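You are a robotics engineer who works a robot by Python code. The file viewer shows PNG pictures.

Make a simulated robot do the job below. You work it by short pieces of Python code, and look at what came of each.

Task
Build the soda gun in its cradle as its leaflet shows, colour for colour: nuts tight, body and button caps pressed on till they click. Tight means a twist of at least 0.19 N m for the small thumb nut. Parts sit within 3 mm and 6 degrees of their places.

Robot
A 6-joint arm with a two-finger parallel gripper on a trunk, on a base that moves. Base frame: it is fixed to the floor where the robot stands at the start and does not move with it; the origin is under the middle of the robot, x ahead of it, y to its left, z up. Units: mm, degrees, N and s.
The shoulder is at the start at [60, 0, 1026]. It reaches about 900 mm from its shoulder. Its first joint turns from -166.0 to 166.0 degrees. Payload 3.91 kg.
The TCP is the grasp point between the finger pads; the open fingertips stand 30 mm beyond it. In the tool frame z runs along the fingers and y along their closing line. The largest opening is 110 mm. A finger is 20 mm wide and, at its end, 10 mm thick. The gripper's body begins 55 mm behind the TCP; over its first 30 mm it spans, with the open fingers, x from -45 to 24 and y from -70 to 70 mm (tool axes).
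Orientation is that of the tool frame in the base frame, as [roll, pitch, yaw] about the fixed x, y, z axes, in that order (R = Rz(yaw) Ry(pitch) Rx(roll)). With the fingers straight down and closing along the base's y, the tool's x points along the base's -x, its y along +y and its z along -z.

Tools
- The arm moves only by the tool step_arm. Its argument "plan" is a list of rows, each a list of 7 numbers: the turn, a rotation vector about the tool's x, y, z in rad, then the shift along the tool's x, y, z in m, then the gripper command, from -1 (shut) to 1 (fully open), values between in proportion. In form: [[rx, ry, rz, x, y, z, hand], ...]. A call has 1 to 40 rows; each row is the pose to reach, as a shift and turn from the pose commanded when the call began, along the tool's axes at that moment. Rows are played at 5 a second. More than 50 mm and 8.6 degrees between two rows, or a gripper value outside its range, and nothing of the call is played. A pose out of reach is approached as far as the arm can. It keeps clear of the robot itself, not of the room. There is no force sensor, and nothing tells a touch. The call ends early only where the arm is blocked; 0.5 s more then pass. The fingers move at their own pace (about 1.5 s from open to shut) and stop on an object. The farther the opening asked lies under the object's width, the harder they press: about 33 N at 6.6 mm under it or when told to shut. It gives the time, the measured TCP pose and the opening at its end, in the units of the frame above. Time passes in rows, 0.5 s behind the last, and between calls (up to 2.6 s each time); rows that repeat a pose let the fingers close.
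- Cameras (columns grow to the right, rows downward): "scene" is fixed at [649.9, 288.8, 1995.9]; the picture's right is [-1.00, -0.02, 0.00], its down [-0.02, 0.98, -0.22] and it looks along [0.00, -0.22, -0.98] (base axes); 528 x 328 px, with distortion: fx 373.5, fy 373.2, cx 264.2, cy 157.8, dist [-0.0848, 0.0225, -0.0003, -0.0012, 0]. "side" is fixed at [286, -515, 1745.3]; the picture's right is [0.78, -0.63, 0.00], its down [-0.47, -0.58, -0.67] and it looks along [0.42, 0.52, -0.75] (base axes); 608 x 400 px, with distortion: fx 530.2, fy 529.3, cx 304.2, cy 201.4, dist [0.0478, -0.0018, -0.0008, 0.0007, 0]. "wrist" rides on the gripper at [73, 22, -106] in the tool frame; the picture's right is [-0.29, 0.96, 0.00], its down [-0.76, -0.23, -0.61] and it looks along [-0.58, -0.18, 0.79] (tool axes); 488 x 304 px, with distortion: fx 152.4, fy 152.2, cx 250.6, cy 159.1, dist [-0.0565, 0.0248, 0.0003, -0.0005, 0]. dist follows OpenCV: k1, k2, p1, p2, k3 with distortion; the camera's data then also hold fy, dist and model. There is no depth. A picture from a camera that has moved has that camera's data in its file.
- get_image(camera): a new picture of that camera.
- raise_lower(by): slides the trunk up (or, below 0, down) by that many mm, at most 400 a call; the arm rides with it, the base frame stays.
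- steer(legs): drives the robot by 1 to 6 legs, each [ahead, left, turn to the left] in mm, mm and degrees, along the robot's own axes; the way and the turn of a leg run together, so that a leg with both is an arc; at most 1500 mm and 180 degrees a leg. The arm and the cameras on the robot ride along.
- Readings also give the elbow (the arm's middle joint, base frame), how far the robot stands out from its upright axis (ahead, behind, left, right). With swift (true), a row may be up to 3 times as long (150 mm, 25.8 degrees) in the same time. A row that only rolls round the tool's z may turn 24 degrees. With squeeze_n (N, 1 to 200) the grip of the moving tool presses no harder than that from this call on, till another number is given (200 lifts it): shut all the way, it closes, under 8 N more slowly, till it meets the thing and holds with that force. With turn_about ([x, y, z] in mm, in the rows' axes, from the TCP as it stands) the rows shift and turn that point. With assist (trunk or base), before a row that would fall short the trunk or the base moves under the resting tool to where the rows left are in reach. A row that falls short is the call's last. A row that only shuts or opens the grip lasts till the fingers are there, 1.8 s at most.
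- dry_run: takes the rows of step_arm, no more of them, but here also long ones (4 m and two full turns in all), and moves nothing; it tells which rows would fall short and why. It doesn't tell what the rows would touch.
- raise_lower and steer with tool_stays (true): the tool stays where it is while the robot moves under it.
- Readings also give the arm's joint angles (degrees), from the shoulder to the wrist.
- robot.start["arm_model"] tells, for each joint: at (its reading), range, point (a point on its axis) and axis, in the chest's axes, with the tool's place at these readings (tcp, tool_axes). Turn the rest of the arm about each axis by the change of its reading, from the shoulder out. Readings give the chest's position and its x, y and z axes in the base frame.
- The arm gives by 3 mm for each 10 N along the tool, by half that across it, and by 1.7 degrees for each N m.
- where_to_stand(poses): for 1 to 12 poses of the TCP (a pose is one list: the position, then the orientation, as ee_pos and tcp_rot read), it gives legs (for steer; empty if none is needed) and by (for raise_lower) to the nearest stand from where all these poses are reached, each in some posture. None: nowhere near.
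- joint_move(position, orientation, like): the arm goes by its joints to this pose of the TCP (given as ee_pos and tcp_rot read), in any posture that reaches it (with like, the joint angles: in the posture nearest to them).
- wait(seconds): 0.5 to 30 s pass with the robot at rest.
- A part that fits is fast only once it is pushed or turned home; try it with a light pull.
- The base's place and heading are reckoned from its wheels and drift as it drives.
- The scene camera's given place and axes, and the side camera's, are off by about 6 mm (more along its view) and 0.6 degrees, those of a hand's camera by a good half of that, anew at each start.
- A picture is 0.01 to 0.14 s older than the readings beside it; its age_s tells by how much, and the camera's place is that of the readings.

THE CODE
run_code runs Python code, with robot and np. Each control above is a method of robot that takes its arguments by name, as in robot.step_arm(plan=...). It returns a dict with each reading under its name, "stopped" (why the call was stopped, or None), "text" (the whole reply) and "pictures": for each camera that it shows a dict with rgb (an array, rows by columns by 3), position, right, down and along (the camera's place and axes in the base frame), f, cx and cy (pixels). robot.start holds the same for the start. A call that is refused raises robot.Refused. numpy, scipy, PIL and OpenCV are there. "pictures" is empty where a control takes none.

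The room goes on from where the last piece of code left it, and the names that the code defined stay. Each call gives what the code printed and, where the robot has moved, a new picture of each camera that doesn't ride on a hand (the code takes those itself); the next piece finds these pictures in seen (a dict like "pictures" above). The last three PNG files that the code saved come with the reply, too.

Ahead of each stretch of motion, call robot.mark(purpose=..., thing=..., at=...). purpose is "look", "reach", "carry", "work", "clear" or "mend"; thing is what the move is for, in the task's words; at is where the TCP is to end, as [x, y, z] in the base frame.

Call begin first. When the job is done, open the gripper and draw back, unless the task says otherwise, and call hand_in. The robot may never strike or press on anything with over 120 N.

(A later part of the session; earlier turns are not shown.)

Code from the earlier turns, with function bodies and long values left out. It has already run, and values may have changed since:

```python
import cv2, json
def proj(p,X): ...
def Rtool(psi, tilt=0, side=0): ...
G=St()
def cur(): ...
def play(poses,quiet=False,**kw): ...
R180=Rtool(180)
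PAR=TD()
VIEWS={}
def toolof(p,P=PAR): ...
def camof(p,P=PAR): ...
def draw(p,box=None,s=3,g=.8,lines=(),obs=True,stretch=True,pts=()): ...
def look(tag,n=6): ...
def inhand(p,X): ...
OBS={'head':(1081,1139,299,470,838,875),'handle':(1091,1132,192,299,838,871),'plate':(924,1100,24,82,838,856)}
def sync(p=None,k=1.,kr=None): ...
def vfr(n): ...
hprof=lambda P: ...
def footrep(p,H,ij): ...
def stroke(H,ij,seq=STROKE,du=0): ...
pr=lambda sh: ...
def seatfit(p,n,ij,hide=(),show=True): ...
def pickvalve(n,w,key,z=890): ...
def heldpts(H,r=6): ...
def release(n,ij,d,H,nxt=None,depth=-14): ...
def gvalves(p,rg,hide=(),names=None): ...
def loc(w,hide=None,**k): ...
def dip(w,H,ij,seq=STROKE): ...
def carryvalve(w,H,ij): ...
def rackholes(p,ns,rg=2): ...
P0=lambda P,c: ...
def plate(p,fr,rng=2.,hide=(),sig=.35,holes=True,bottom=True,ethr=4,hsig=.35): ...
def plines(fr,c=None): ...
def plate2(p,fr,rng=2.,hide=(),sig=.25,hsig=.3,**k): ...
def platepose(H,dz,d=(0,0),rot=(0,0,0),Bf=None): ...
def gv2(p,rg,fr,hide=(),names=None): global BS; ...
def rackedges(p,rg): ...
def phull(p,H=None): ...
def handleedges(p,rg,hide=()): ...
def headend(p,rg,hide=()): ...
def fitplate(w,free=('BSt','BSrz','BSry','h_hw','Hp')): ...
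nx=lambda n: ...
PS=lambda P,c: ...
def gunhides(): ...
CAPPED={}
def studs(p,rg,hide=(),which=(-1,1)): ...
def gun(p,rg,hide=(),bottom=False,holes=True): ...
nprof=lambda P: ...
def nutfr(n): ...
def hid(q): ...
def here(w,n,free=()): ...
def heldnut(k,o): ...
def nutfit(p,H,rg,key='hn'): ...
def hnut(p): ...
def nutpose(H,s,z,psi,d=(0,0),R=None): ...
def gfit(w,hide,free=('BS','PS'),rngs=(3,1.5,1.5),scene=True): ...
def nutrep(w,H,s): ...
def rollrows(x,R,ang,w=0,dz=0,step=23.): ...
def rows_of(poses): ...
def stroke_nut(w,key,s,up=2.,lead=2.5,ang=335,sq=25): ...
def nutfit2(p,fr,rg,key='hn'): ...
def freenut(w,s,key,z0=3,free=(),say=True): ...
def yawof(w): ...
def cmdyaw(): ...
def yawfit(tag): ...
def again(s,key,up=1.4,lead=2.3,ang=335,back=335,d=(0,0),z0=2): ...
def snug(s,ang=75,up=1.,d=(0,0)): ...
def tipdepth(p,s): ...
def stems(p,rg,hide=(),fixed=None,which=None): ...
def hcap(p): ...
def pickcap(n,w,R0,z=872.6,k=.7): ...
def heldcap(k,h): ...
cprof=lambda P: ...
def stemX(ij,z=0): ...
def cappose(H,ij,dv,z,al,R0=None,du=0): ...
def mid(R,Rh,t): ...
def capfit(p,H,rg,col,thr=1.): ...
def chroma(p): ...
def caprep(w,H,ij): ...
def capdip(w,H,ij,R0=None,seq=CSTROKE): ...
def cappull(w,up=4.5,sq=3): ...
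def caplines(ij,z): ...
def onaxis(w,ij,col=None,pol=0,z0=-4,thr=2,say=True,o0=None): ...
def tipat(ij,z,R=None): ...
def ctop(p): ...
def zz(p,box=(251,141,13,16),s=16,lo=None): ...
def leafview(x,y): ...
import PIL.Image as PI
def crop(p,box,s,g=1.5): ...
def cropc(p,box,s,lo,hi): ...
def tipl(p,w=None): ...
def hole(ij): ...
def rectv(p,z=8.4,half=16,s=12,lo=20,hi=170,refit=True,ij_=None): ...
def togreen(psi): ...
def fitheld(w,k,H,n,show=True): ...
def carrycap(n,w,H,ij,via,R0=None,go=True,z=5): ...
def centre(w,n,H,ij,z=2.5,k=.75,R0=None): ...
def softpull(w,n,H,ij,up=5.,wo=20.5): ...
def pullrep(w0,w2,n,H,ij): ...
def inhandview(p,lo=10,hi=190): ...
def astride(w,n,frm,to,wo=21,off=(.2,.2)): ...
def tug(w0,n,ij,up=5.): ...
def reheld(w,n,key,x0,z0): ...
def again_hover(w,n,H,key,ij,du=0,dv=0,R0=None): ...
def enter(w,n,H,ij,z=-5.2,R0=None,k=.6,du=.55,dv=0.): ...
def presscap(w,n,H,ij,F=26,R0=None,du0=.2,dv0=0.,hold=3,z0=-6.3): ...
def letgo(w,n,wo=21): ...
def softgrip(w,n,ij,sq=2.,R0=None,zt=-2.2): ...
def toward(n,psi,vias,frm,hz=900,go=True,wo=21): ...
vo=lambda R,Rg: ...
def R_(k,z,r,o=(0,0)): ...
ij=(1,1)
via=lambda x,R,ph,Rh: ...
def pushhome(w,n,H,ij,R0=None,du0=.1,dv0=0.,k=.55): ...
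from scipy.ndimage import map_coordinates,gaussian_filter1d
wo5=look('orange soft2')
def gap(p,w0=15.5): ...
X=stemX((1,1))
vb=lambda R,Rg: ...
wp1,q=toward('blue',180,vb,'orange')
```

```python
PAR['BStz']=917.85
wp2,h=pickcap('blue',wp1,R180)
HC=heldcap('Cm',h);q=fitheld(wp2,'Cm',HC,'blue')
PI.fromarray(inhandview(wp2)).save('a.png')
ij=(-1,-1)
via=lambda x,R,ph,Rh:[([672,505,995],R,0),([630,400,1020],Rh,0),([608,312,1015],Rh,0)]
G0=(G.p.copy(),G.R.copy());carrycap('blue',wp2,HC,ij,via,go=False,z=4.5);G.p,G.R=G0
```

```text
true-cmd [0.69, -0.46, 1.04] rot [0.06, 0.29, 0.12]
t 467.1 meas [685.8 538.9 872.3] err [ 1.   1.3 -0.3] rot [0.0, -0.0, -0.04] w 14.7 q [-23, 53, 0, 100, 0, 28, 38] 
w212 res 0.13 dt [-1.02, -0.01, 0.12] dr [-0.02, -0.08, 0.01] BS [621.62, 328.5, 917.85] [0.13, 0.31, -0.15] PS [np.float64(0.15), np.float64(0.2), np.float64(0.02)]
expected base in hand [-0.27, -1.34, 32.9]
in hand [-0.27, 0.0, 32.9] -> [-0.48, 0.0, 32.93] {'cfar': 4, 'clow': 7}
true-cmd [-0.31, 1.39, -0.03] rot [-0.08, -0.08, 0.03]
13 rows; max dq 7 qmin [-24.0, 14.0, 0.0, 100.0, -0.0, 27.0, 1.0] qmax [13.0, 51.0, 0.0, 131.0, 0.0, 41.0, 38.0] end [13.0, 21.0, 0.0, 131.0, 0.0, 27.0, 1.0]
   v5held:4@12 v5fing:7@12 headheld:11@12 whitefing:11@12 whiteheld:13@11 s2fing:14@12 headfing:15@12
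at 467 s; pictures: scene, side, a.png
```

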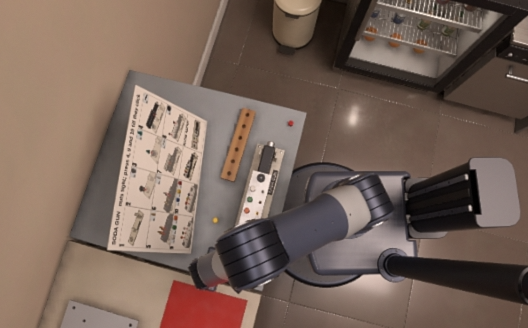

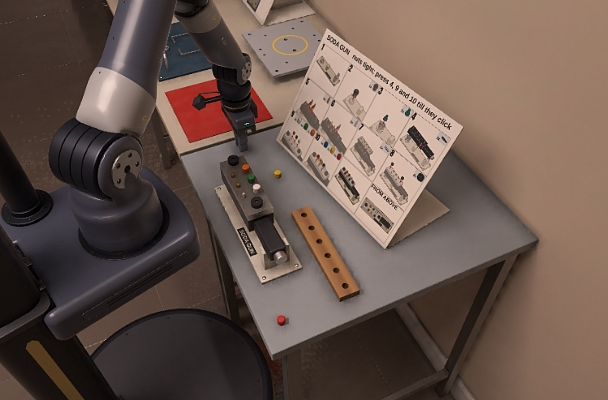

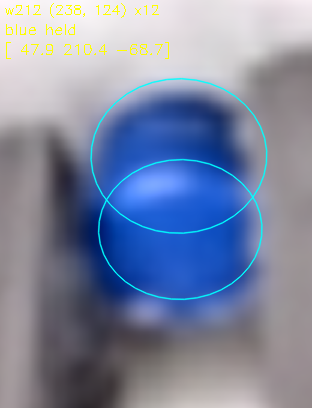

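```python
w=carrycap('blue',wp2,HC,ij,via,z=4.5)
print(fitheld(w,'Cm',HC,'blue'))
import inspect
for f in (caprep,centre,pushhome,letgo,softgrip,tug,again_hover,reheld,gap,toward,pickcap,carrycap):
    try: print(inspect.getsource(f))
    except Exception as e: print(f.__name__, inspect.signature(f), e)
```

```text
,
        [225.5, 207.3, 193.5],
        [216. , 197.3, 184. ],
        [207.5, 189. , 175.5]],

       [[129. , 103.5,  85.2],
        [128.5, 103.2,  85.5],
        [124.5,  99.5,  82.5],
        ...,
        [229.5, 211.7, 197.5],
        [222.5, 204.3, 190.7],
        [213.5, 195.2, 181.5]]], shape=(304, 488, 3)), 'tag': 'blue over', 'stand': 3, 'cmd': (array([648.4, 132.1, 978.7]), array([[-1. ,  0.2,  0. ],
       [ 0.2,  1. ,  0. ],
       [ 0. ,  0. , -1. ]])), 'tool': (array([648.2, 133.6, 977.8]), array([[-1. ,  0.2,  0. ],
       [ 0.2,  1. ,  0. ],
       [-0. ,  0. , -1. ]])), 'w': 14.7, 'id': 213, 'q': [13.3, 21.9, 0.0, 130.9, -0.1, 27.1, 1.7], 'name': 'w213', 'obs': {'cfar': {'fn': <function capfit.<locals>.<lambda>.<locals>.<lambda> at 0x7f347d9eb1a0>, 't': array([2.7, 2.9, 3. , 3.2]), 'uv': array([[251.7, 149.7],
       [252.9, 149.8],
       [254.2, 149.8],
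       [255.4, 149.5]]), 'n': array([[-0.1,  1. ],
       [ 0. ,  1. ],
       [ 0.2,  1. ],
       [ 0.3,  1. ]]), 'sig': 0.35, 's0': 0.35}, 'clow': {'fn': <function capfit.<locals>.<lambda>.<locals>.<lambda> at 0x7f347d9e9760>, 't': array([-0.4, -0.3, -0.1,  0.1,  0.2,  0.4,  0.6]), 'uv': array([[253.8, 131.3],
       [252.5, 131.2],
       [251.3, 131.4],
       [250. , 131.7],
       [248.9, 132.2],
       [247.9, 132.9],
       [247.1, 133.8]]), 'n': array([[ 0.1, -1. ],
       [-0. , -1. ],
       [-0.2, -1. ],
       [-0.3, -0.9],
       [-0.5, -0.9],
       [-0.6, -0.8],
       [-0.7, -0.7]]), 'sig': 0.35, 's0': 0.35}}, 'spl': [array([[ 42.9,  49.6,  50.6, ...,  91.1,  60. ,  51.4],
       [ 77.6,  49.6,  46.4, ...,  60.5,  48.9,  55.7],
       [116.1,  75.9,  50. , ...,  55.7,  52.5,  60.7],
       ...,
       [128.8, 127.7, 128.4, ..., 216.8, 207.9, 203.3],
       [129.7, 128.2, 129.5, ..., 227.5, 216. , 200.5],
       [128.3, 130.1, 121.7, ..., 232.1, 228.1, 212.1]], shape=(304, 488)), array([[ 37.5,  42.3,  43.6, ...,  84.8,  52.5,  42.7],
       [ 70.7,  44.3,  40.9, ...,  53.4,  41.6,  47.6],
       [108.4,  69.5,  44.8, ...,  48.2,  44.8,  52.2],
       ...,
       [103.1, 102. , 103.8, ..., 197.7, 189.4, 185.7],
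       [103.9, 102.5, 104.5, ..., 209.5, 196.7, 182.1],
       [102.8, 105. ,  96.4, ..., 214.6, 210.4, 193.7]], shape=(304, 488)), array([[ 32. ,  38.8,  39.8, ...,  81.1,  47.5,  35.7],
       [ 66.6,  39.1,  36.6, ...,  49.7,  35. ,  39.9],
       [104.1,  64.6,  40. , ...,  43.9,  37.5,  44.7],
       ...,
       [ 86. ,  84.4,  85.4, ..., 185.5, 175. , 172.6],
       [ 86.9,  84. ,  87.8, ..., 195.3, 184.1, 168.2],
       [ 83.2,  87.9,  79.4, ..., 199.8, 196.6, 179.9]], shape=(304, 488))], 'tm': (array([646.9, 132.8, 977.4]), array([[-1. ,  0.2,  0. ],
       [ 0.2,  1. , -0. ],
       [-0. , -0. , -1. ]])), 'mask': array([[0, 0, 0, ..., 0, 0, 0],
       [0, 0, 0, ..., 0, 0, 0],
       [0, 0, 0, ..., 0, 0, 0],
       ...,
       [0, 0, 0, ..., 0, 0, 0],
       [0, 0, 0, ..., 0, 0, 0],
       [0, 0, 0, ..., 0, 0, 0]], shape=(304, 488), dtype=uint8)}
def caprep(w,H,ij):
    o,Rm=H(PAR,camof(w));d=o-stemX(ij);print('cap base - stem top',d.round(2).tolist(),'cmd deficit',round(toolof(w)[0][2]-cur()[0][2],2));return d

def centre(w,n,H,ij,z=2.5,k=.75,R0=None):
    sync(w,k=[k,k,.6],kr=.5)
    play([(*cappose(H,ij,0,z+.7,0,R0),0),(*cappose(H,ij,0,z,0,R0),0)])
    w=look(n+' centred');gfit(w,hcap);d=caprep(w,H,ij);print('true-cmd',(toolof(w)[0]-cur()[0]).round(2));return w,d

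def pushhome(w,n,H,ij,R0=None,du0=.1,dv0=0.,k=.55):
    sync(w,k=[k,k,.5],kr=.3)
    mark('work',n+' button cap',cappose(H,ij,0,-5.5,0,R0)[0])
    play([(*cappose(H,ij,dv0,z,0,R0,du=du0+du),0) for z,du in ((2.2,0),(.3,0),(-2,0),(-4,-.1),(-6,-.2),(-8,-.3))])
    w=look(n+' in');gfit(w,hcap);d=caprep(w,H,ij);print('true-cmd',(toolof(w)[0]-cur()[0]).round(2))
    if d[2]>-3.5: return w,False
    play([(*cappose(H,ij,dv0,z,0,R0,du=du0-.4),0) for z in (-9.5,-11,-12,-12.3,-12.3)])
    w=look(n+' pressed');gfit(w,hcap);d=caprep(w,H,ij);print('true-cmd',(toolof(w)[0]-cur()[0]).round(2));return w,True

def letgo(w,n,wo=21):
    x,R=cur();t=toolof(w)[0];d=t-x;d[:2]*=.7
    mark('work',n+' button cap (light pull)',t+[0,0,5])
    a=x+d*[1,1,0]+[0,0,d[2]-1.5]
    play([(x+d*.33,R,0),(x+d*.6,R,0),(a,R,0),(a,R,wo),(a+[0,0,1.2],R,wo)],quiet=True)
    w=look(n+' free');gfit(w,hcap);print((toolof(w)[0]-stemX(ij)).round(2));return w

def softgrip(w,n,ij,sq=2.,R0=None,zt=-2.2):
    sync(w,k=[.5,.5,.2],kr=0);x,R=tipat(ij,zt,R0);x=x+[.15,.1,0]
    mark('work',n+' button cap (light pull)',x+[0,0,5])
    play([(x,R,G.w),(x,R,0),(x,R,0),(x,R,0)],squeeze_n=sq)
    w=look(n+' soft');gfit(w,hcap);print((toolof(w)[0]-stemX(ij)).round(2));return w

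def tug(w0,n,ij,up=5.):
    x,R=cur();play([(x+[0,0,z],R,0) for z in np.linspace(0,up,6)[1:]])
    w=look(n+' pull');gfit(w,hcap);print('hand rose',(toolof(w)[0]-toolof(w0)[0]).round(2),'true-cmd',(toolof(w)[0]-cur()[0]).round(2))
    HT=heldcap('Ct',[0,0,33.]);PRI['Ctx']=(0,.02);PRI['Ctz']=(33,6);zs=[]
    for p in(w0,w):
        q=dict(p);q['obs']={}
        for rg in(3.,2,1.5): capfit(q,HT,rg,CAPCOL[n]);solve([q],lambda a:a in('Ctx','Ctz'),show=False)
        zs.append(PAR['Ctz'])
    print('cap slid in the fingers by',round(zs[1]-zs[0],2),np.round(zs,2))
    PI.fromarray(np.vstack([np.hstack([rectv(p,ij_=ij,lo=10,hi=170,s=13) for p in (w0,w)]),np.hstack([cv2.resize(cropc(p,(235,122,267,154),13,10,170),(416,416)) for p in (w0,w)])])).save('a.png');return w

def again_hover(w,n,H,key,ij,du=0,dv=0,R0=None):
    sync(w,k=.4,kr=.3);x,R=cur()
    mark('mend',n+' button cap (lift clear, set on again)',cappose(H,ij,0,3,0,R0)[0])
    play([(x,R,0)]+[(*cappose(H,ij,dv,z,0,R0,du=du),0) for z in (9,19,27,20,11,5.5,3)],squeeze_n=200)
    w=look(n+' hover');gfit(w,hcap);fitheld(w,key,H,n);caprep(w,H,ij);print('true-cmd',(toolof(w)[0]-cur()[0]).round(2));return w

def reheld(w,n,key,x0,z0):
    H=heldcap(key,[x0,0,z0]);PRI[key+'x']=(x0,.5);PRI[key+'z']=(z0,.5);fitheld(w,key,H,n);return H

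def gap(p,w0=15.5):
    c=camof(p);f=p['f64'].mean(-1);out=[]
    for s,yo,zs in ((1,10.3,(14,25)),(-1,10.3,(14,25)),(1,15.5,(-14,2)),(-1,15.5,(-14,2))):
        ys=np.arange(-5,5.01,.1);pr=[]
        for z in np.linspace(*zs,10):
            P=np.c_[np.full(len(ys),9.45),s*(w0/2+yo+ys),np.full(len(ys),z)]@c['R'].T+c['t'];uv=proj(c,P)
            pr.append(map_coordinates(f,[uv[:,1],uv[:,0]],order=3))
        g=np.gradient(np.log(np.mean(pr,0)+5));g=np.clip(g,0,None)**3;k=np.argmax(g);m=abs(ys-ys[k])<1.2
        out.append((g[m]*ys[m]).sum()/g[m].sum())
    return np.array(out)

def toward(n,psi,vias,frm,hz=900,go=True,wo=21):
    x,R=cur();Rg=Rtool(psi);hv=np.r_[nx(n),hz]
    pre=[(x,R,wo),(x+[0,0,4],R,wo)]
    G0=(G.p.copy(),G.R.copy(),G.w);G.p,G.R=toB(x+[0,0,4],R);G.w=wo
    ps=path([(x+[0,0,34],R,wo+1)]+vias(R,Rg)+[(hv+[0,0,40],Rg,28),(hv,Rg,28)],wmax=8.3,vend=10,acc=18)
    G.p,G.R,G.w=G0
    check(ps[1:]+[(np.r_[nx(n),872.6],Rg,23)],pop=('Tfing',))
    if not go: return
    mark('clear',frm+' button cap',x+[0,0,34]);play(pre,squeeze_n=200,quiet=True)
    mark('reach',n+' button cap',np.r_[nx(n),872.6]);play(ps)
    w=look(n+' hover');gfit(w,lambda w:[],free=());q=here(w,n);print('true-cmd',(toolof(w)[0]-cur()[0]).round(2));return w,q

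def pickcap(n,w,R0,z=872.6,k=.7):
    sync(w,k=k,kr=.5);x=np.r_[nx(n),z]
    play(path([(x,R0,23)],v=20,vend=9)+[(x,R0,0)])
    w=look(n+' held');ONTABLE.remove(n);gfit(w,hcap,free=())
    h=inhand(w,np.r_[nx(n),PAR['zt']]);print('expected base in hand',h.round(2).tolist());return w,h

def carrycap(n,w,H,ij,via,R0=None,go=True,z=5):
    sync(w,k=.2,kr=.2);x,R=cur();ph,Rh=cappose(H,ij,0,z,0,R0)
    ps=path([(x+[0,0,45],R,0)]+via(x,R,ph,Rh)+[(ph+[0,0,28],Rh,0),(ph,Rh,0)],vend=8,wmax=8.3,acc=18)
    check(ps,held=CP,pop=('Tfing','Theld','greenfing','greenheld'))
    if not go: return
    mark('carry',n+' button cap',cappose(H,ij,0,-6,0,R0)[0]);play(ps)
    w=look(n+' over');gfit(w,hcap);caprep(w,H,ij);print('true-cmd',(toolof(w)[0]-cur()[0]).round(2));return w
at 470 s; pictures: scene, side
```

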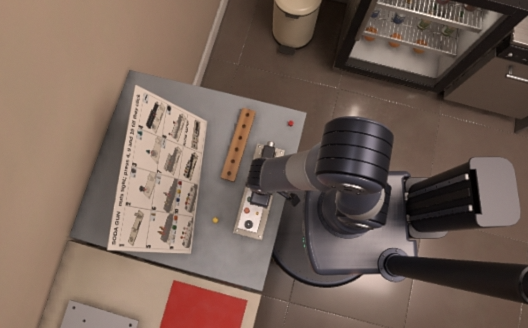

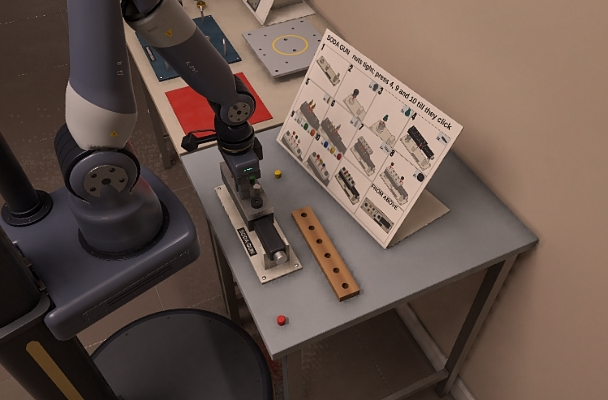

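```python
caprep(w,HC,ij);print('true-cmd',(toolof(w)[0]-cur()[0]).round(2), [round(PAR[k],2) for k in PAR if k.startswith('Cm')])
PI.fromarray(np.hstack([rectv(w,ij_=ij,lo=10,hi=170,s=13),cv2.resize(cropc(w,(225,112,277,164),8,10,170),(416,416))])).save('a.png')
```

```text
cap base - stem top [-1.12, -1.08, 3.01] cmd deficit -1.42
true-cmd [-1.2 -1.2 -1.4] [np.float64(-0.47), 0.0, np.float64(32.97)]
at 470 s; pictures: a.png
```

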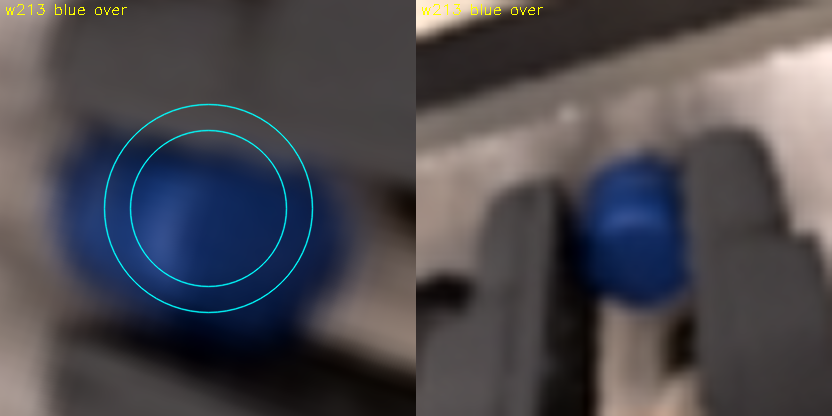

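```python
n='blue'
sync(w,k=[.7,.7,.5],kr=.5)
play([(*cappose(HC,ij,0,z,0,du=.15),0) for z in (4.,3.2)])
w=look('blue centred');gfit(w,hcap);caprep(w,HC,ij);print('true-cmd',(toolof(w)[0]-cur()[0]).round(2))
```

```text
true-cmd [-1.22, -1.21, -1.42] rot [-0.13, -0.11, -0.01]
t 470.7 meas [606.7 298.  976.7] err [ 0.3  1.9 -0.9] rot [0.0, -0.0, -0.14] w 14.7 q [13, 22, 0, 131, 0, 27, 2] 
w214 res 0.17 dt [-0.4, -1.41, 0.57] dr [-0.08, -0.06, 0.03] BS [621.57, 328.42, 917.86] [0.18, 0.49, -0.05] PS [np.float64(0.14), np.float64(0.18), np.float64(0.06)]
cap base - stem top [-0.18, 0.42, 2.85] cmd deficit -0.36
true-cmd [-0.3  0.6 -0.4]
at 471 s; pictures: scene, side
```

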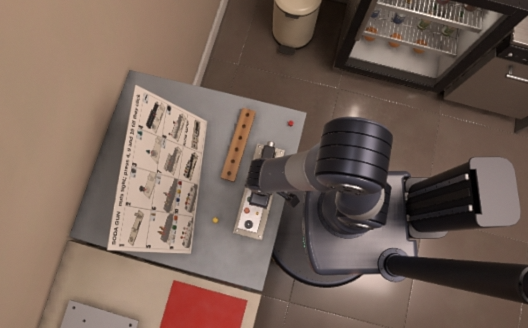

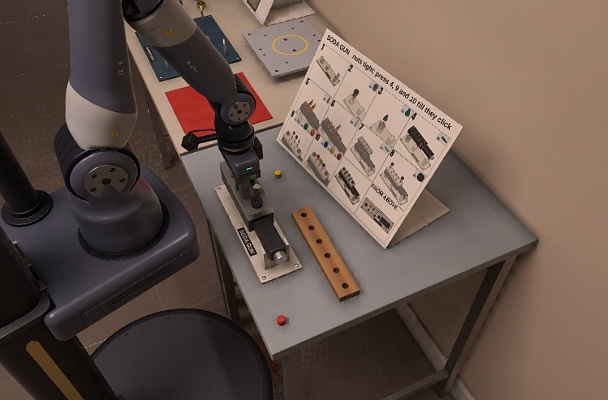

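```python
w,ok=pushhome(w,n,HC,ij,du0=.15);print(ok)
PI.fromarray(np.hstack([rectv(w,ij_=ij,lo=10,hi=170,s=13),cv2.resize(cropc(w,(225,112,277,164),8,10,170),(416,416))])).save('a.png')
```

```text
true-cmd [-0.31, 0.59, -0.36] rot [-0.12, -0.12, -0.06]
t 472.1 meas [606.  297.7 969.1] err [-0.   1.5  2.7] rot [0.1, -0.2, -0.14] w 14.7 q [13, 24, 0, 131, 0, 25, 2] 
w215 res 0.15 dt [0.38, -1.06, -0.46] dr [-0.09, -0.0, 0.08] BS [621.53, 328.2, 917.89] [0.19, 0.39, -0.12] PS [np.float64(0.13), np.float64(0.13), np.float64(0.04)]
cap base - stem top [0.89, 0.53, -5.29] cmd deficit 2.71
true-cmd [0.8 0.3 2.7]
t 473.2 meas [606.1 297.7 968.9] err [0.3 1.7 6.8] rot [0.1, -0.3, -0.04] w 14.8 q [13, 24, 0, 131, 0, 25, 2] 
w216 res 0.16 dt [0.31, -0.97, -0.5] dr [-0.02, -0.05, 0.04] BS [621.54, 328.23, 917.84] [0.18, 0.37, -0.14] PS [np.float64(0.14), np.float64(0.13), np.float64(0.03)]
cap base - stem top [0.99, 0.57, -5.45] cmd deficit 6.79
true-cmd [1.1 0.6 6.8]
True
at 473 s; pictures: scene, side, a.png
```

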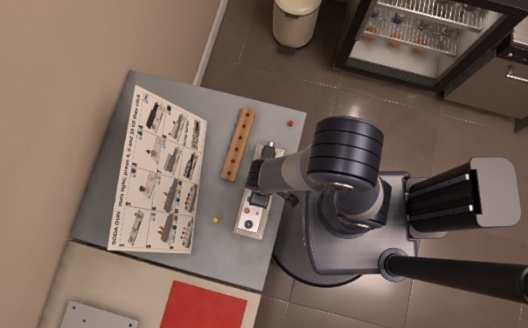

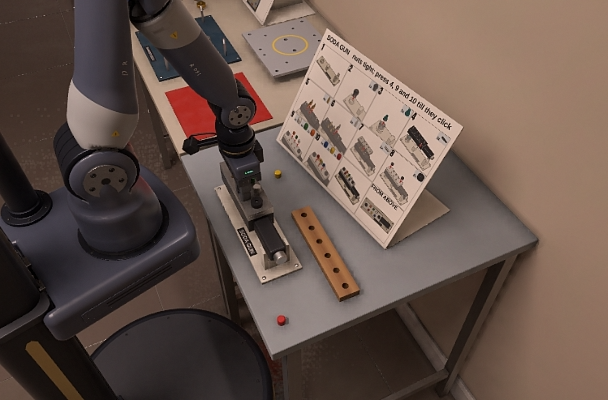

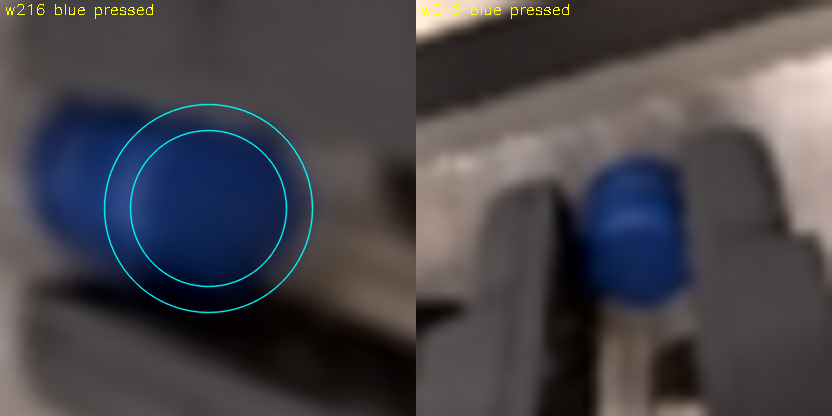

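```python
wh=w
w=letgo(w,n,wo=20.5)
ws=softgrip(w,n,ij,1.0)
print('gap hard',gap(wh).round(2),'soft',gap(ws).round(2),'w',ws['w'])
```

```text
w217 res 0.16 dt [-0.21, -0.66, 0.02] dr [-0.03, -0.07, 0.01] BS [621.55, 328.31, 917.91] [0.2, 0.43, -0.09] PS [np.float64(0.14), np.float64(0.15), np.float64(0.05)]
[ 0.1  1.5 26.7]
true-cmd [0.17, 1.16, -0.48] rot [-0.26, 0.29, -0.01]
t 476.1 meas [606.6 296.6 968.6] err [-0.4  0.5 -0.6] rot [-0.0, 0.0, -0.14] w 15.9 q [13, 24, 0, 131, 0, 25, 2] 
w218 res 0.15 dt [-0.36, -0.57, 0.04] dr [-0.07, -0.06, 0.04] BS [621.53, 328.31, 917.92] [0.17, 0.48, -0.09] PS [np.float64(0.13), np.float64(0.15), np.float64(0.05)]
[ 0.1  0.1 27.4]
gap hard [ 0.7 -0.3 -1.1  1.9] soft [ 1.   0.1 -0.6  4.8] w 15.9
at 476 s; pictures: scene, side
```

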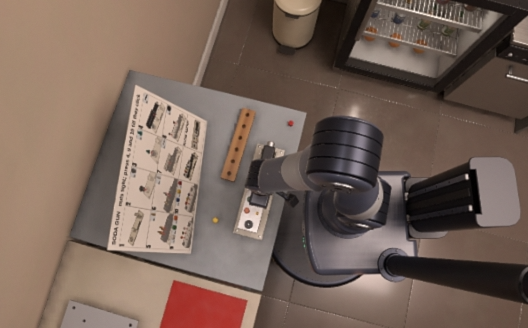

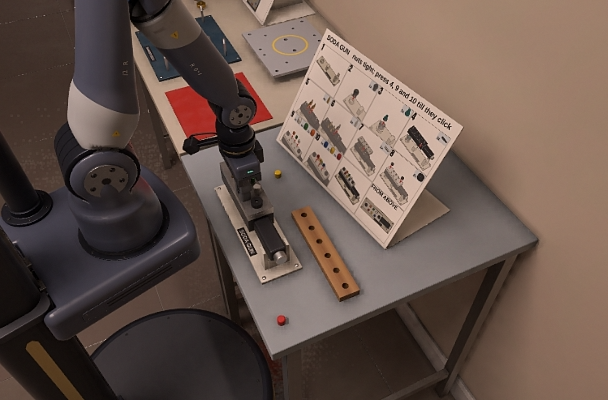

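```python
cands=[k for k,v in globals().items() if isinstance(v,(list,dict)) and len(v)>100 and not k.startswith('_')]
print(cands)
for k in cands:
    v=globals()[k];it=list(v.values()) if isinstance(v,dict) else v
    if isinstance(it[-1],dict) and 'tag' in it[-1]:
        for p in it:
            if any(s in p['tag'] for s in('soft','pull')) and p['id']>140: print(p['id'],p['tag'],p['w'],gap(p).round(2).tolist())
        break
```

```text
['VW', 'PAR', 'PRI', 'VIEWS', 'COV', 'ex', 'vs']
141 soft grip5 22.3 [4.23, -4.77, 2.94, 2.64]
142 soft pull5 24.3 [4.64, -4.52, 3.59, 3.54]
143 soft grip6 15.7 [0.91, -4.39, -0.72, -0.81]
144 soft pull6 15.7 [0.82, 3.48, -0.66, -0.74]
150 soft grip7 15.9 [1.66, 0.33, 0.1, -0.02]
151 soft pull7 15.9 [2.49, 1.16, 0.83, 0.76]
152 soft grip8 15.8 [0.48, -0.83, -0.94, -1.27]
153 soft pull8 15.8 [0.53, -0.81, -0.94, -1.27]
158 soft grip9 16.0 [0.58, -0.74, -0.82, -1.09]
159 soft pull9 15.5 [0.51, -0.81, -0.9, -1.21]
166 green pull 15.7 [0.71, 4.03, -0.77, -0.99]
173 white soft 15.7 [1.26, -4.3, -0.69, -0.81]
174 white pull 15.7 [1.14, 3.54, -0.59, -0.63]
177 green soft 15.4 [0.78, 4.65, -0.86, -1.04]
178 green pull 15.4 [0.72, 3.98, -0.79, -1.0]
179 green pull 15.4 [0.72, 1.99, -0.83, -0.98]
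184 green soft 15.2 [0.76, 4.78, -0.88, -1.04]
185 green pull 15.3 [0.7, 4.54, -0.79, -1.0]
191 green soft 15.7 [0.45, -0.79, -0.98, -1.3]
192 green pull 15.8 [0.53, -0.75, -0.88, -1.08]
202 orange soft 15.1 [0.87, -0.39, -0.84, -0.97]
203 orange pull 15.9 [0.86, 4.63, -0.69, -0.45]
208 orange soft 15.4 [0.82, -4.23, -0.83, -0.63]
209 orange soft2 15.4 [0.83, -4.19, -0.79, -0.57]
210 orange pull 15.9 [1.11, -4.04, -0.58, 0.09]
218 blue soft 15.9 [1.04, 0.14, -0.64, 4.79]
at 476 s; pictures: none, as the robot has not moved
```

```python
wq=tug(ws,n,ij);print('w',wq['w'],gap(wq).round(2))
```

```text
t 477.4 meas [607.6 297.8 972.6] err [ 0.6  1.8 -1.6] rot [-0.0, 0.0, -0.14] w 15.9 q [13, 23, 0, 131, 0, 26, 2] 
w219 res 0.16 dt [-0.04, -0.86, -0.15] dr [-0.1, -0.05, 0.05] BS [621.51, 328.08, 917.9] [0.19, 0.43, -0.06] PS [np.float64(0.13), np.float64(0.1), np.float64(0.06)]
hand rose [0.5 0.5 4. ] true-cmd [ 0.3  0.6 -1.4]
cap slid in the fingers by 3.79 [30.8 34.5]
w 15.9 [ 0.9 -0.  -0.7  4.7]
at 477 s; pictures: scene, side, a.png
```

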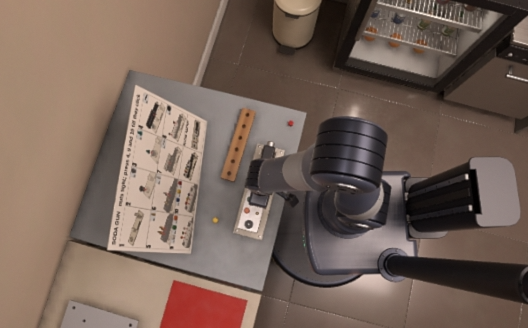

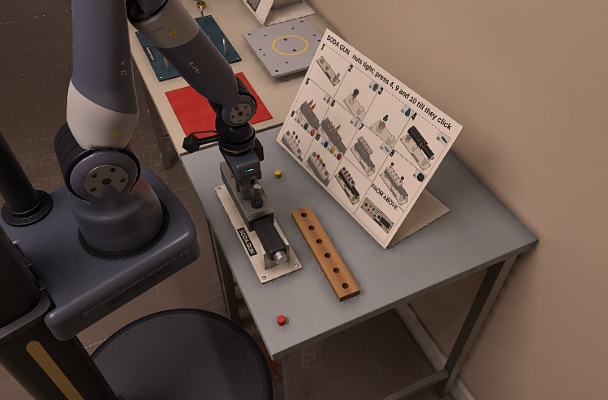

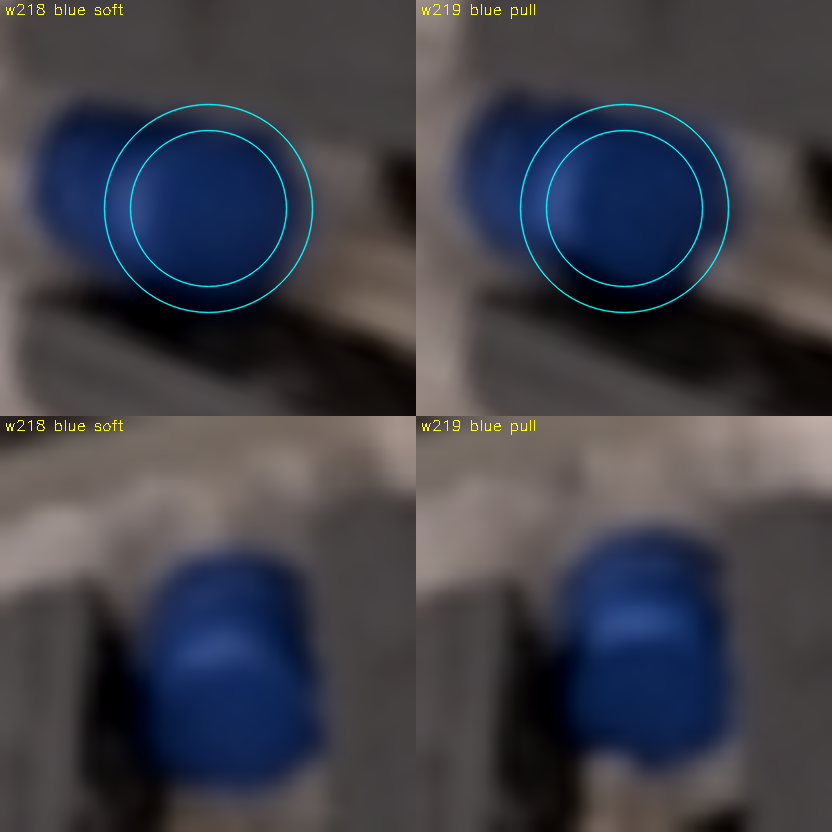

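```python
CAPPED[ij]='blue';X=stemX(ij);OBS['bluec']=(X[0]-9,X[0]+9,X[1]-9,X[1]+9,934,951)
print(nx('yellow'),nx('red'),np.round(Rtool(180),3),np.round(R180,3),cur()[0])
vy=lambda R,Rg:[(np.r_[nx('yellow')+[-22,-20],1003],Rg,26),(np.r_[nx('yellow'),975],Rg,28)]
toward('yellow',180,vy,'blue',go=False,wo=20.5)
```

```text
[727.8 407.1] [578.2  45.8] [[-1.  0.  0.]
 [ 0.  1.  0.]
 [ 0.  0. -1.]] [[-1.  0.  0.]
 [ 0.  1.  0.]
 [ 0.  0. -1.]] [607.  296.1 974.2]
10 rows; max dq 9 qmin [-3.0, 17.0, 0.0, 104.0, 0.0, 24.0, 3.0] qmax [12.0, 52.0, 0.0, 128.0, 0.0, 41.0, 18.0] end [-3.0, 52.0, 0.0, 104.0, 0.0, 24.0, 18.0]
   s1cam:25@9 orangecfing:25@1 greencfing:25@1 whitefing:25@1 bluecfing:26@0 s2fing:30@0 v1fing:35@1
at 477 s; pictures: none, as the robot has not moved
```

```python
w,q=toward('yellow',180,vy,'blue',wo=20.5)
```

```text
10 rows; max dq 9 qmin [-3.0, 17.0, 0.0, 104.0, 0.0, 24.0, 3.0] qmax [12.0, 52.0, 0.0, 128.0, 0.0, 41.0, 18.0] end [-3.0, 52.0, 0.0, 104.0, 0.0, 24.0, 18.0]
   s1cam:25@9 orangecfing:25@1 greencfing:25@1 whitefing:25@1 bluecfing:26@0 s2fing:30@0 v1fing:35@1
t 480.8 meas [728.  408.8 900.1] err [0.3 1.7 0.1] rot [0.0, 0.2, -0.04] w 27.5 q [-3, 47, 0, 105, 0, 28, 18] 
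w220 res 0.18 dt [-0.91, -1.1, 0.58] dr [0.09, 0.02, 0.02] BS [621.51, 328.08, 917.9] [0.19, 0.43, -0.06] PS [np.float64(0.13), np.float64(0.1), np.float64(0.06)]
yellow [728.02, 406.34] shift [0.25, -0.78]
true-cmd [-1.1  0.2  0.6]
at 481 s; pictures: scene, side
```

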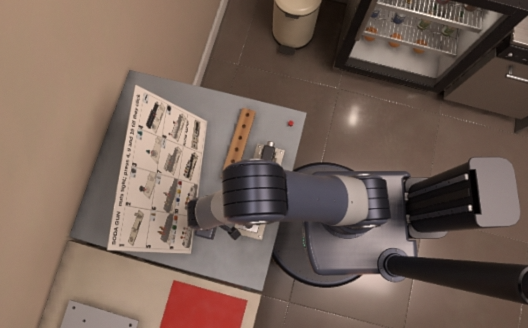

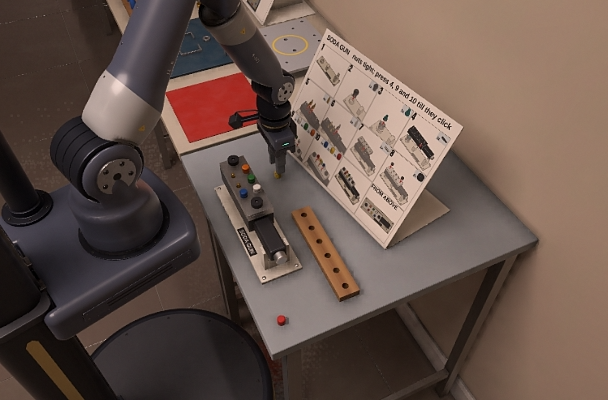

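```python
wp3,h=pickcap('yellow',w,R180)
HC=heldcap('Cn',h);_=fitheld(wp3,'Cn',HC,'yellow');print([round(float(PAR[k]),2) for k in PAR if k.startswith('Cn')])
ij=(-1,0);n='yellow'
via=lambda x,R,ph,Rh:[(np.r_[x[:2],975],R,0),(np.r_[x[:2]*.75+ph[:2]*.25,1006],R,0),(np.r_[x[:2]*.15+ph[:2]*.85,1008],Rh,0)]
carrycap('yellow',wp3,HC,ij,via,go=False,z=4.5)
PI.fromarray(cv2.resize(cropc(wp3,(215,102,287,174),8,10,200),(576,576))).save('a.png')
```

```text
true-cmd [-1.15, 0.24, 0.57] rot [0.07, 0.19, -0.02]
t 482.2 meas [730.3 409.  873.9] err [2.3 2.6 1.3] rot [-0.1, 0.3, -0.04] w 14.6 q [-3, 51, 0, 104, 0, 25, 18] 
w221 res 0.08 dt [-0.32, -2.09, 0.07] dr [0.01, 0.07, -0.09] BS [621.51, 328.08, 917.9] [0.19, 0.43, -0.06] PS [np.float64(0.13), np.float64(0.1), np.float64(0.06)]
expected base in hand [0.85, -0.05, 34.15]
in hand [0.85, 0.0, 34.15] -> [1.1, 0.0, 34.19] {'cfar': 3, 'clow': 7}
[1.1, 0.0, 34.19]
true-cmd [1.04, 0.08, 1.22] rot [-0.05, 0.31, -0.07]
11 rows; max dq 6 qmin [-3.0, 16.0, 0.0, 105.0, 0.0, 26.0, 9.0] qmax [6.0, 50.0, 0.0, 130.0, 0.0, 41.0, 18.0] end [6.0, 22.0, 0.0, 130.0, 0.0, 28.0, 9.0]
   v6held:5@10 v6fing:8@10 greencfing:10@10 headheld:12@10 greencheld:12@9 bluecfing:13@10 bluecheld:16@9
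at 482 s; pictures: scene, side, a.png
```

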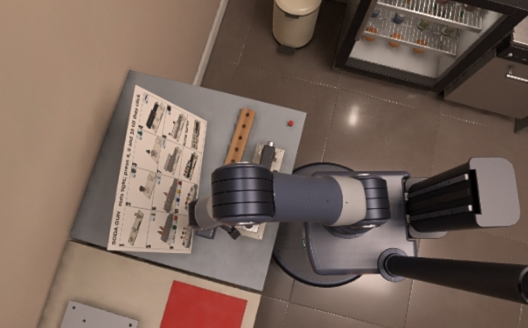

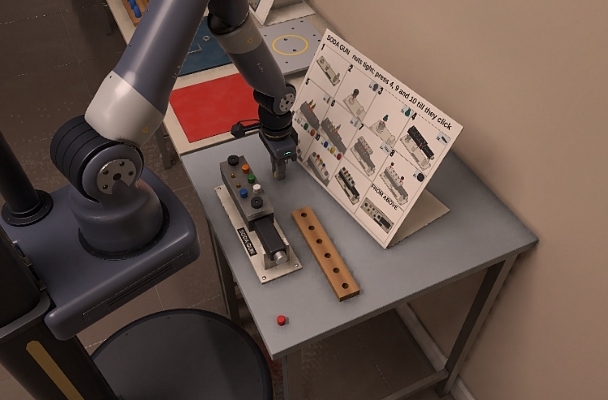

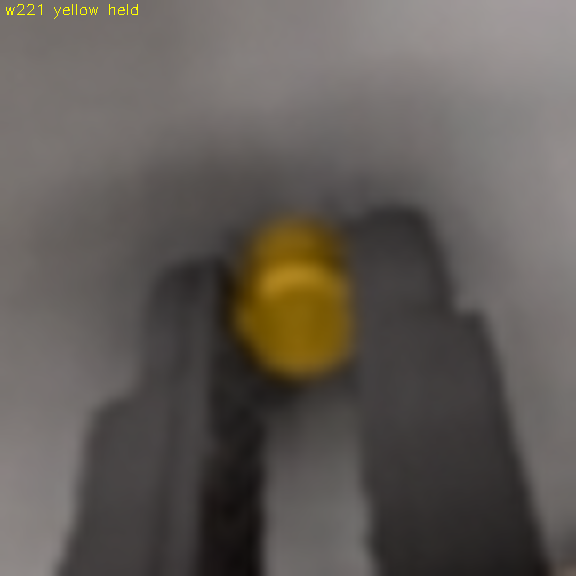

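```python
w=carrycap('yellow',wp3,HC,ij,via,z=4.5)
_=fitheld(w,'Cn',HC,'yellow');d=caprep(w,HC,ij)
PI.fromarray(np.hstack([rectv(w,ij_=ij,lo=10,hi=170,s=13),cv2.resize(cropc(w,(225,112,277,164),8,10,170),(416,416))])).save('a.png')
```

```text
true-cmd [0.83, 0.07, 0.98] rot [-0.04, 0.25, -0.05]
11 rows; max dq 6 qmin [-3.0, 16.0, 0.0, 105.0, 0.0, 26.0, 9.0] qmax [6.0, 50.0, 0.0, 130.0, 0.0, 41.0, 18.0] end [6.0, 22.0, 0.0, 130.0, 0.0, 28.0, 9.0]
   v6held:5@10 v6fing:8@10 greencfing:10@10 headheld:12@10 greencheld:12@9 bluecfing:13@10 bluecheld:16@9
t 484.9 meas [608.2 330.5 978.2] err [ 0.7  2.2 -2. ] rot [-0.1, 0.0, -0.04] w 14.6 q [5, 22, 0, 130, 0, 28, 10] 
w222 res 0.14 dt [1.15, -1.36, 0.71] dr [-0.13, -0.07, 0.03] BS [621.53, 327.97, 917.8] [0.2, 0.45, -0.05] PS [np.float64(0.13), np.float64(0.07), np.float64(0.06)]
cap base - stem top [1.9, 0.62, 3.08] cmd deficit -1.51
true-cmd [ 1.9  0.6 -1.5]
in hand [1.1, 0.0, 34.19] -> [1.43, 0.0, 34.22] {'cfar': 2, 'clow': 8}
cap base - stem top [1.57, 0.62, 3.05] cmd deficit -1.51
at 485 s; pictures: scene, side, a.png
```

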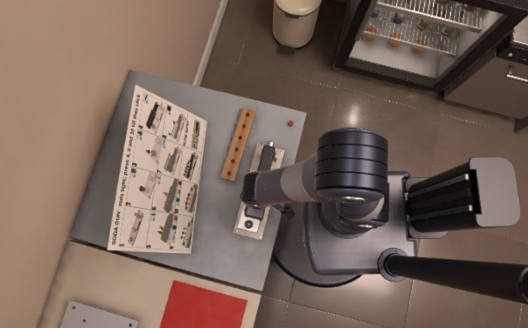

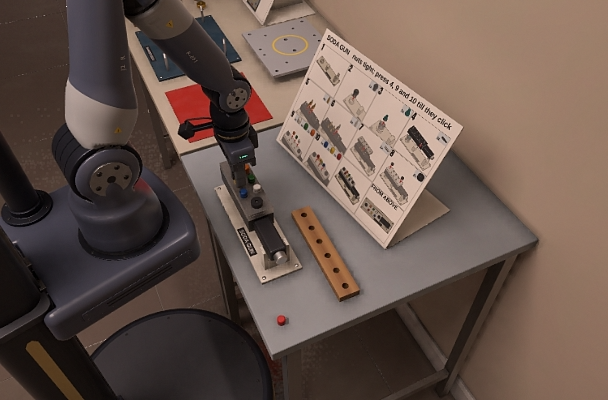

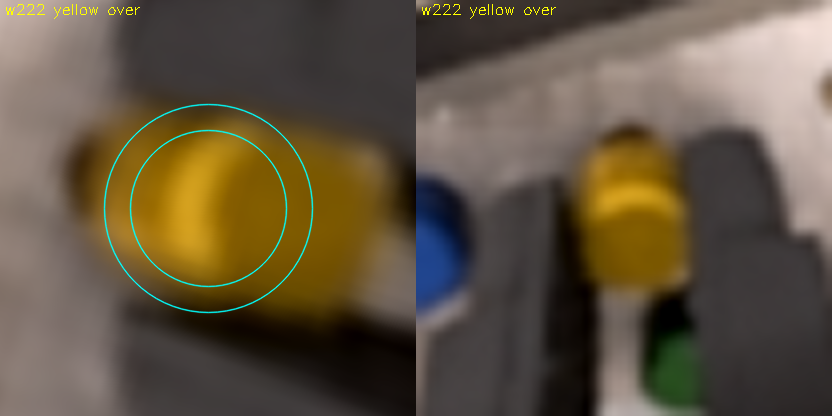

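```python
sync(w,k=[.7,.7,.5],kr=.5)
play([(*cappose(HC,ij,0,z,0,du=0.),0) for z in (4.,3.2)])
w=look('yellow centred');gfit(w,hcap);caprep(w,HC,ij);print('true-cmd',(toolof(w)[0]-cur()[0]).round(2))
```

```text
true-cmd [1.85, 0.6, -1.51] rot [-0.15, -0.07, -0.01]
t 485.4 meas [607.6 329.7 978.7] err [-0.3  1.5 -0.2] rot [-0.1, 0.1, -0.04] w 14.6 q [6, 22, 0, 130, 0, 28, 9] 
w223 res 0.16 dt [0.1, -1.05, 0.09] dr [-0.06, -0.07, -0.05] BS [621.63, 328.02, 917.82] [0.15, 0.46, -0.02] PS [np.float64(0.16), np.float64(0.08), np.float64(0.07)]
cap base - stem top [0.23, -0.26, 2.83] cmd deficit -0.35
true-cmd [ 0.3 -0.1 -0.3]
at 485 s; pictures: scene, side
```

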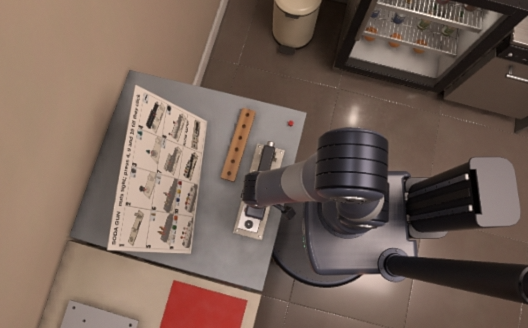

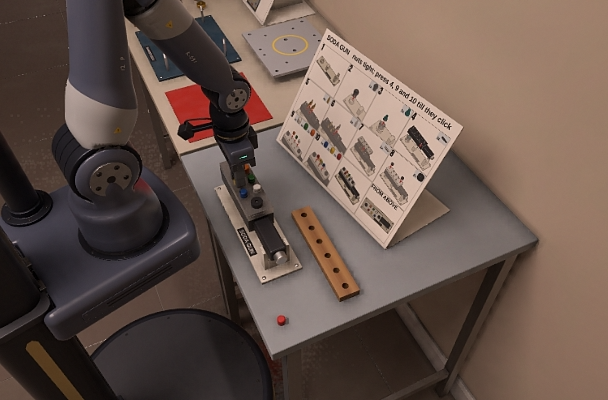

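```python
w,ok=pushhome(w,n,HC,ij,du0=0.);print(ok)
PI.fromarray(np.hstack([rectv(w,ij_=ij,lo=10,hi=170,s=13),cv2.resize(cropc(w,(225,112,277,164),8,10,170),(416,416))])).save('a.png')
```

```text
true-cmd [0.3, -0.13, -0.35] rot [-0.11, -0.02, -0.04]
t 486.9 meas [608.3 329.4 971.4] err [0.7 1.1 3.7] rot [0.1, -0.2, -0.04] w 14.6 q [6, 24, 0, 130, 0, 26, 9] 
w224 res 0.17 dt [-0.06, -0.93, -0.89] dr [-0.06, -0.03, -0.0] BS [621.58, 327.95, 917.84] [0.17, 0.44, -0.01] PS [np.float64(0.14), np.float64(0.07), np.float64(0.08)]
cap base - stem top [0.18, -0.06, -5.34] cmd deficit 2.68
true-cmd [ 0.3 -0.2  2.7]
t 487.9 meas [608.3 329.9 971.3] err [0.8 1.7 7.9] rot [0.1, -0.4, -0.04] w 14.6 q [6, 24, 0, 130, 0, 26, 9] 
w225 res 0.19 dt [-0.57, -1.19, -1.1] dr [0.01, -0.0, -0.01] BS [621.42, 328.07, 917.83] [0.17, 0.46, 0.02] PS [np.float64(0.1), np.float64(0.09), np.float64(0.09)]
cap base - stem top [0.43, 0.24, -5.62] cmd deficit 6.69
true-cmd [0.5 0.3 6.7]
True
at 488 s; pictures: scene, side, a.png
```

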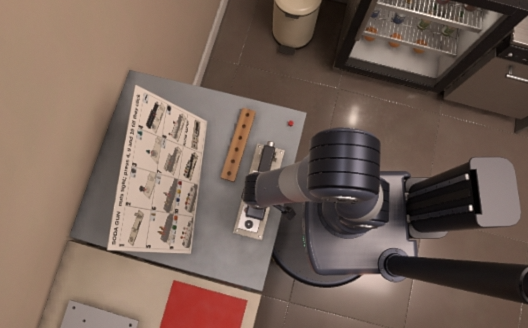

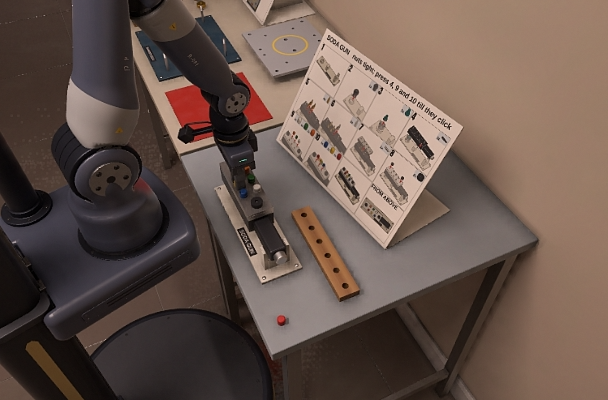

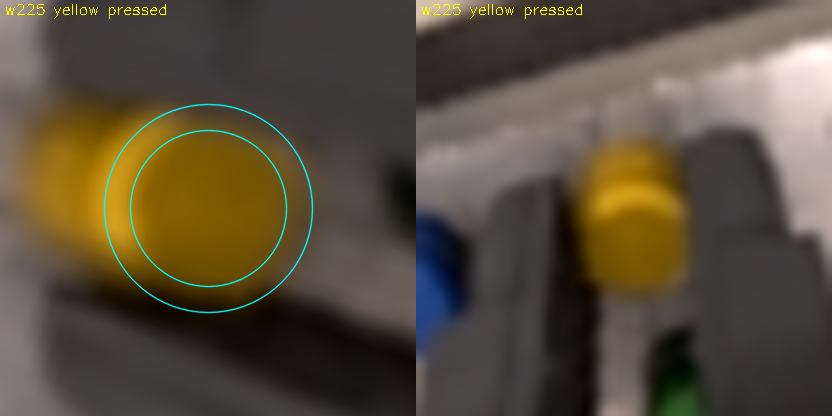

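```python
wh=w
w=letgo(w,n,wo=20.5)
ws=softgrip(w,n,ij,1.0)
print('gap hard',gap(wh).round(2),'soft',gap(ws).round(2),'w',ws['w'])
```

```text
w226 res 0.18 dt [-0.16, -1.28, -0.57] dr [0.03, -0.02, -0.04] BS [621.45, 328.07, 917.8] [0.17, 0.48, -0.01] PS [np.float64(0.11), np.float64(0.09), np.float64(0.07)]
[ 0.3 -0.4 27.5]
true-cmd [-1.11, -0.5, -0.82] rot [0.07, -0.16, 0.02]
t 491.2 meas [606.3 330.3 969. ] err [-0.4  1.9 -0.2] rot [0.1, -0.0, -0.24] w 15.6 q [5, 24, 0, 130, 0, 26, 10] 
w227 res 0.18 dt [-0.15, -0.98, 0.09] dr [-0.06, -0.05, 0.13] BS [621.56, 327.93, 917.8] [0.15, 0.48, -0.05] PS [np.float64(0.14), np.float64(0.06), np.float64(0.06)]
[ 0.   0.3 27.7]
gap hard [ 0.4 -4.4 -1.1 -1.2] soft [ 0.9 -4.2 -0.9 -0.8] w 15.6
at 491 s; pictures: scene, side
```

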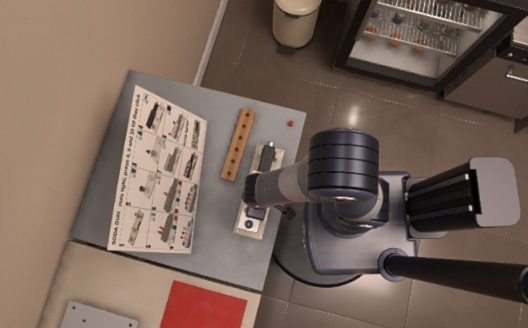

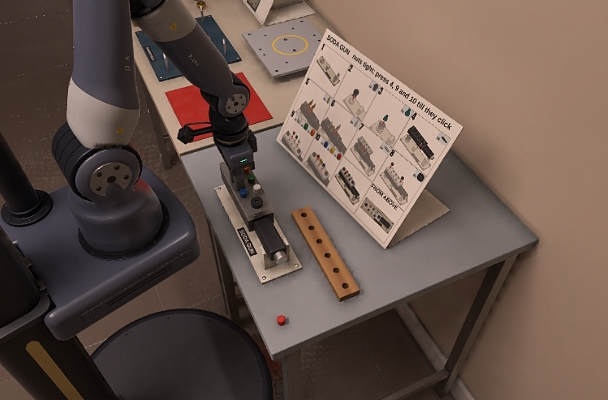

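```python
wq=tug(ws,n,ij);print('w',wq['w'],gap(wq).round(2))
```

```text
t 492.9 meas [606.  329.2 974.1] err [-0.8  0.8 -0.1] rot [0.2, -0.0, -0.34] w 15.7 q [6, 23, 0, 130, 0, 27, 9] 
w228 res 0.21 dt [0.36, -1.05, -0.52] dr [-0.14, -0.05, 0.09] BS [621.59, 327.91, 917.91] [0.18, 0.46, -0.05] PS [np.float64(0.15), np.float64(0.06), np.float64(0.06)]
hand rose [ 0.1 -0.5  4.7] true-cmd [-0.2 -0.3 -0.4]
cap slid in the fingers by 0.41 [31.5 31.9]
w 15.7 [ 0.8  4.6 -0.8 -0.8]
at 493 s; pictures: scene, side, a.png
```

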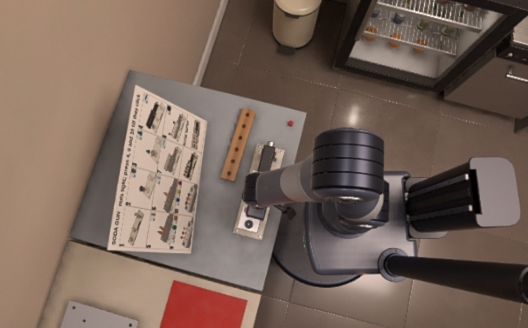

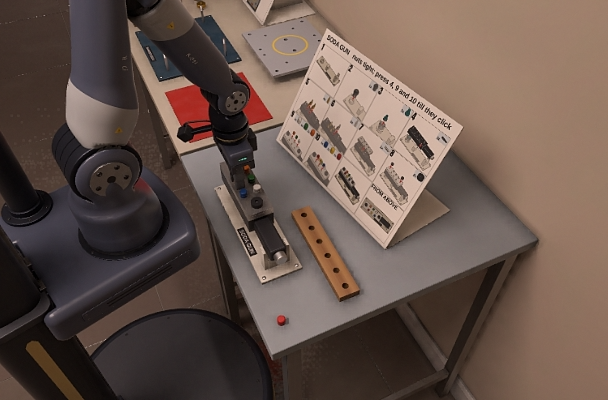

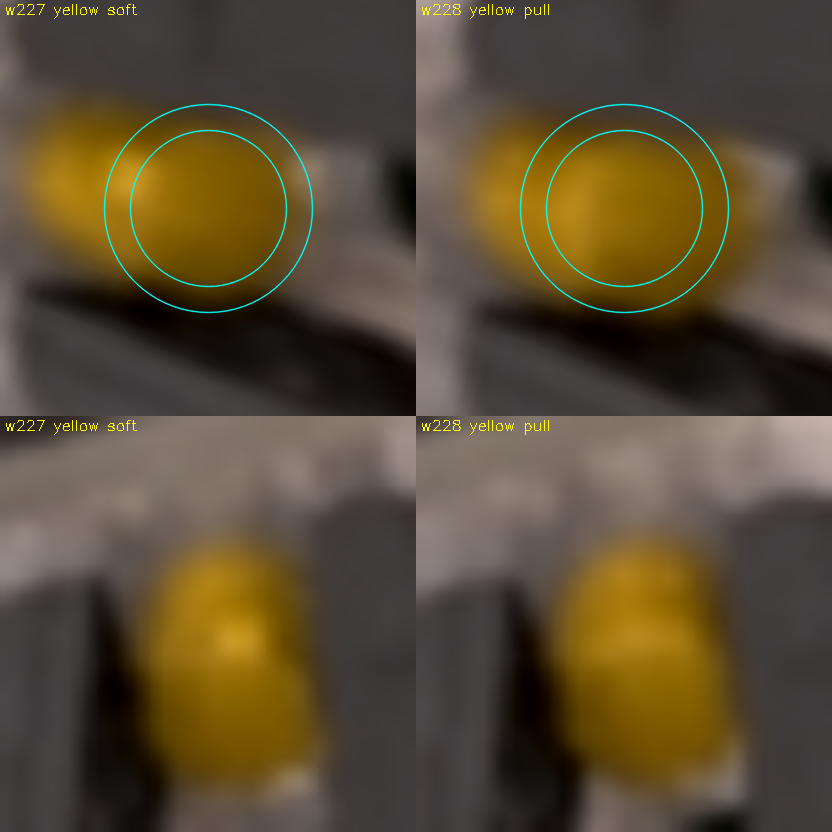

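```python
h=inhand(ws,stemX(ij,-4.5));print(h.round(2))
HC=reheld(wq,n,'Co',h[0],h[2]+.5);gfit(wq,hcap)
w=again_hover(wq,n,HC,'Co',ij,du=0.)
```

```text
[ 0.1 -0.3 32.1]
in hand [0.07, 0.0, 32.59] -> [-0.5, 0.0, 32.65] {'cfar': 4, 'clow': 7}
w228 res 0.21 dt [0.36, -1.05, -0.53] dr [-0.14, -0.05, 0.09] BS [621.58, 327.91, 917.91] [0.18, 0.46, -0.05] PS [np.float64(0.14), np.float64(0.06), np.float64(0.06)]
true-cmd [-0.16, -0.35, -0.44] rot [-0.04, -0.06, -0.08]
t 494.9 meas [604.8 327.6 978.6] err [-1.2 -0.5  1.4] rot [0.1, -0.0, -0.34] w 14.8 q [6, 22, 0, 130, 0, 28, 9] 
w229 res 0.18 dt [-0.32, -0.76, 0.0] dr [-0.1, -0.07, 0.12] BS [621.62, 327.68, 917.8] [0.16, 0.48, -0.11] PS [np.float64(0.15), np.float64(-0.0), np.float64(0.04)]
in hand [-0.5, 0.0, 32.65] -> [-0.4, 0.0, 32.72] {'cfar': 4, 'clow': 7}
cap base - stem top [-1.25, -0.58, 4.08] cmd deficit 1.04
true-cmd [-1.2 -0.7  1. ]
at 495 s; pictures: scene, side
```

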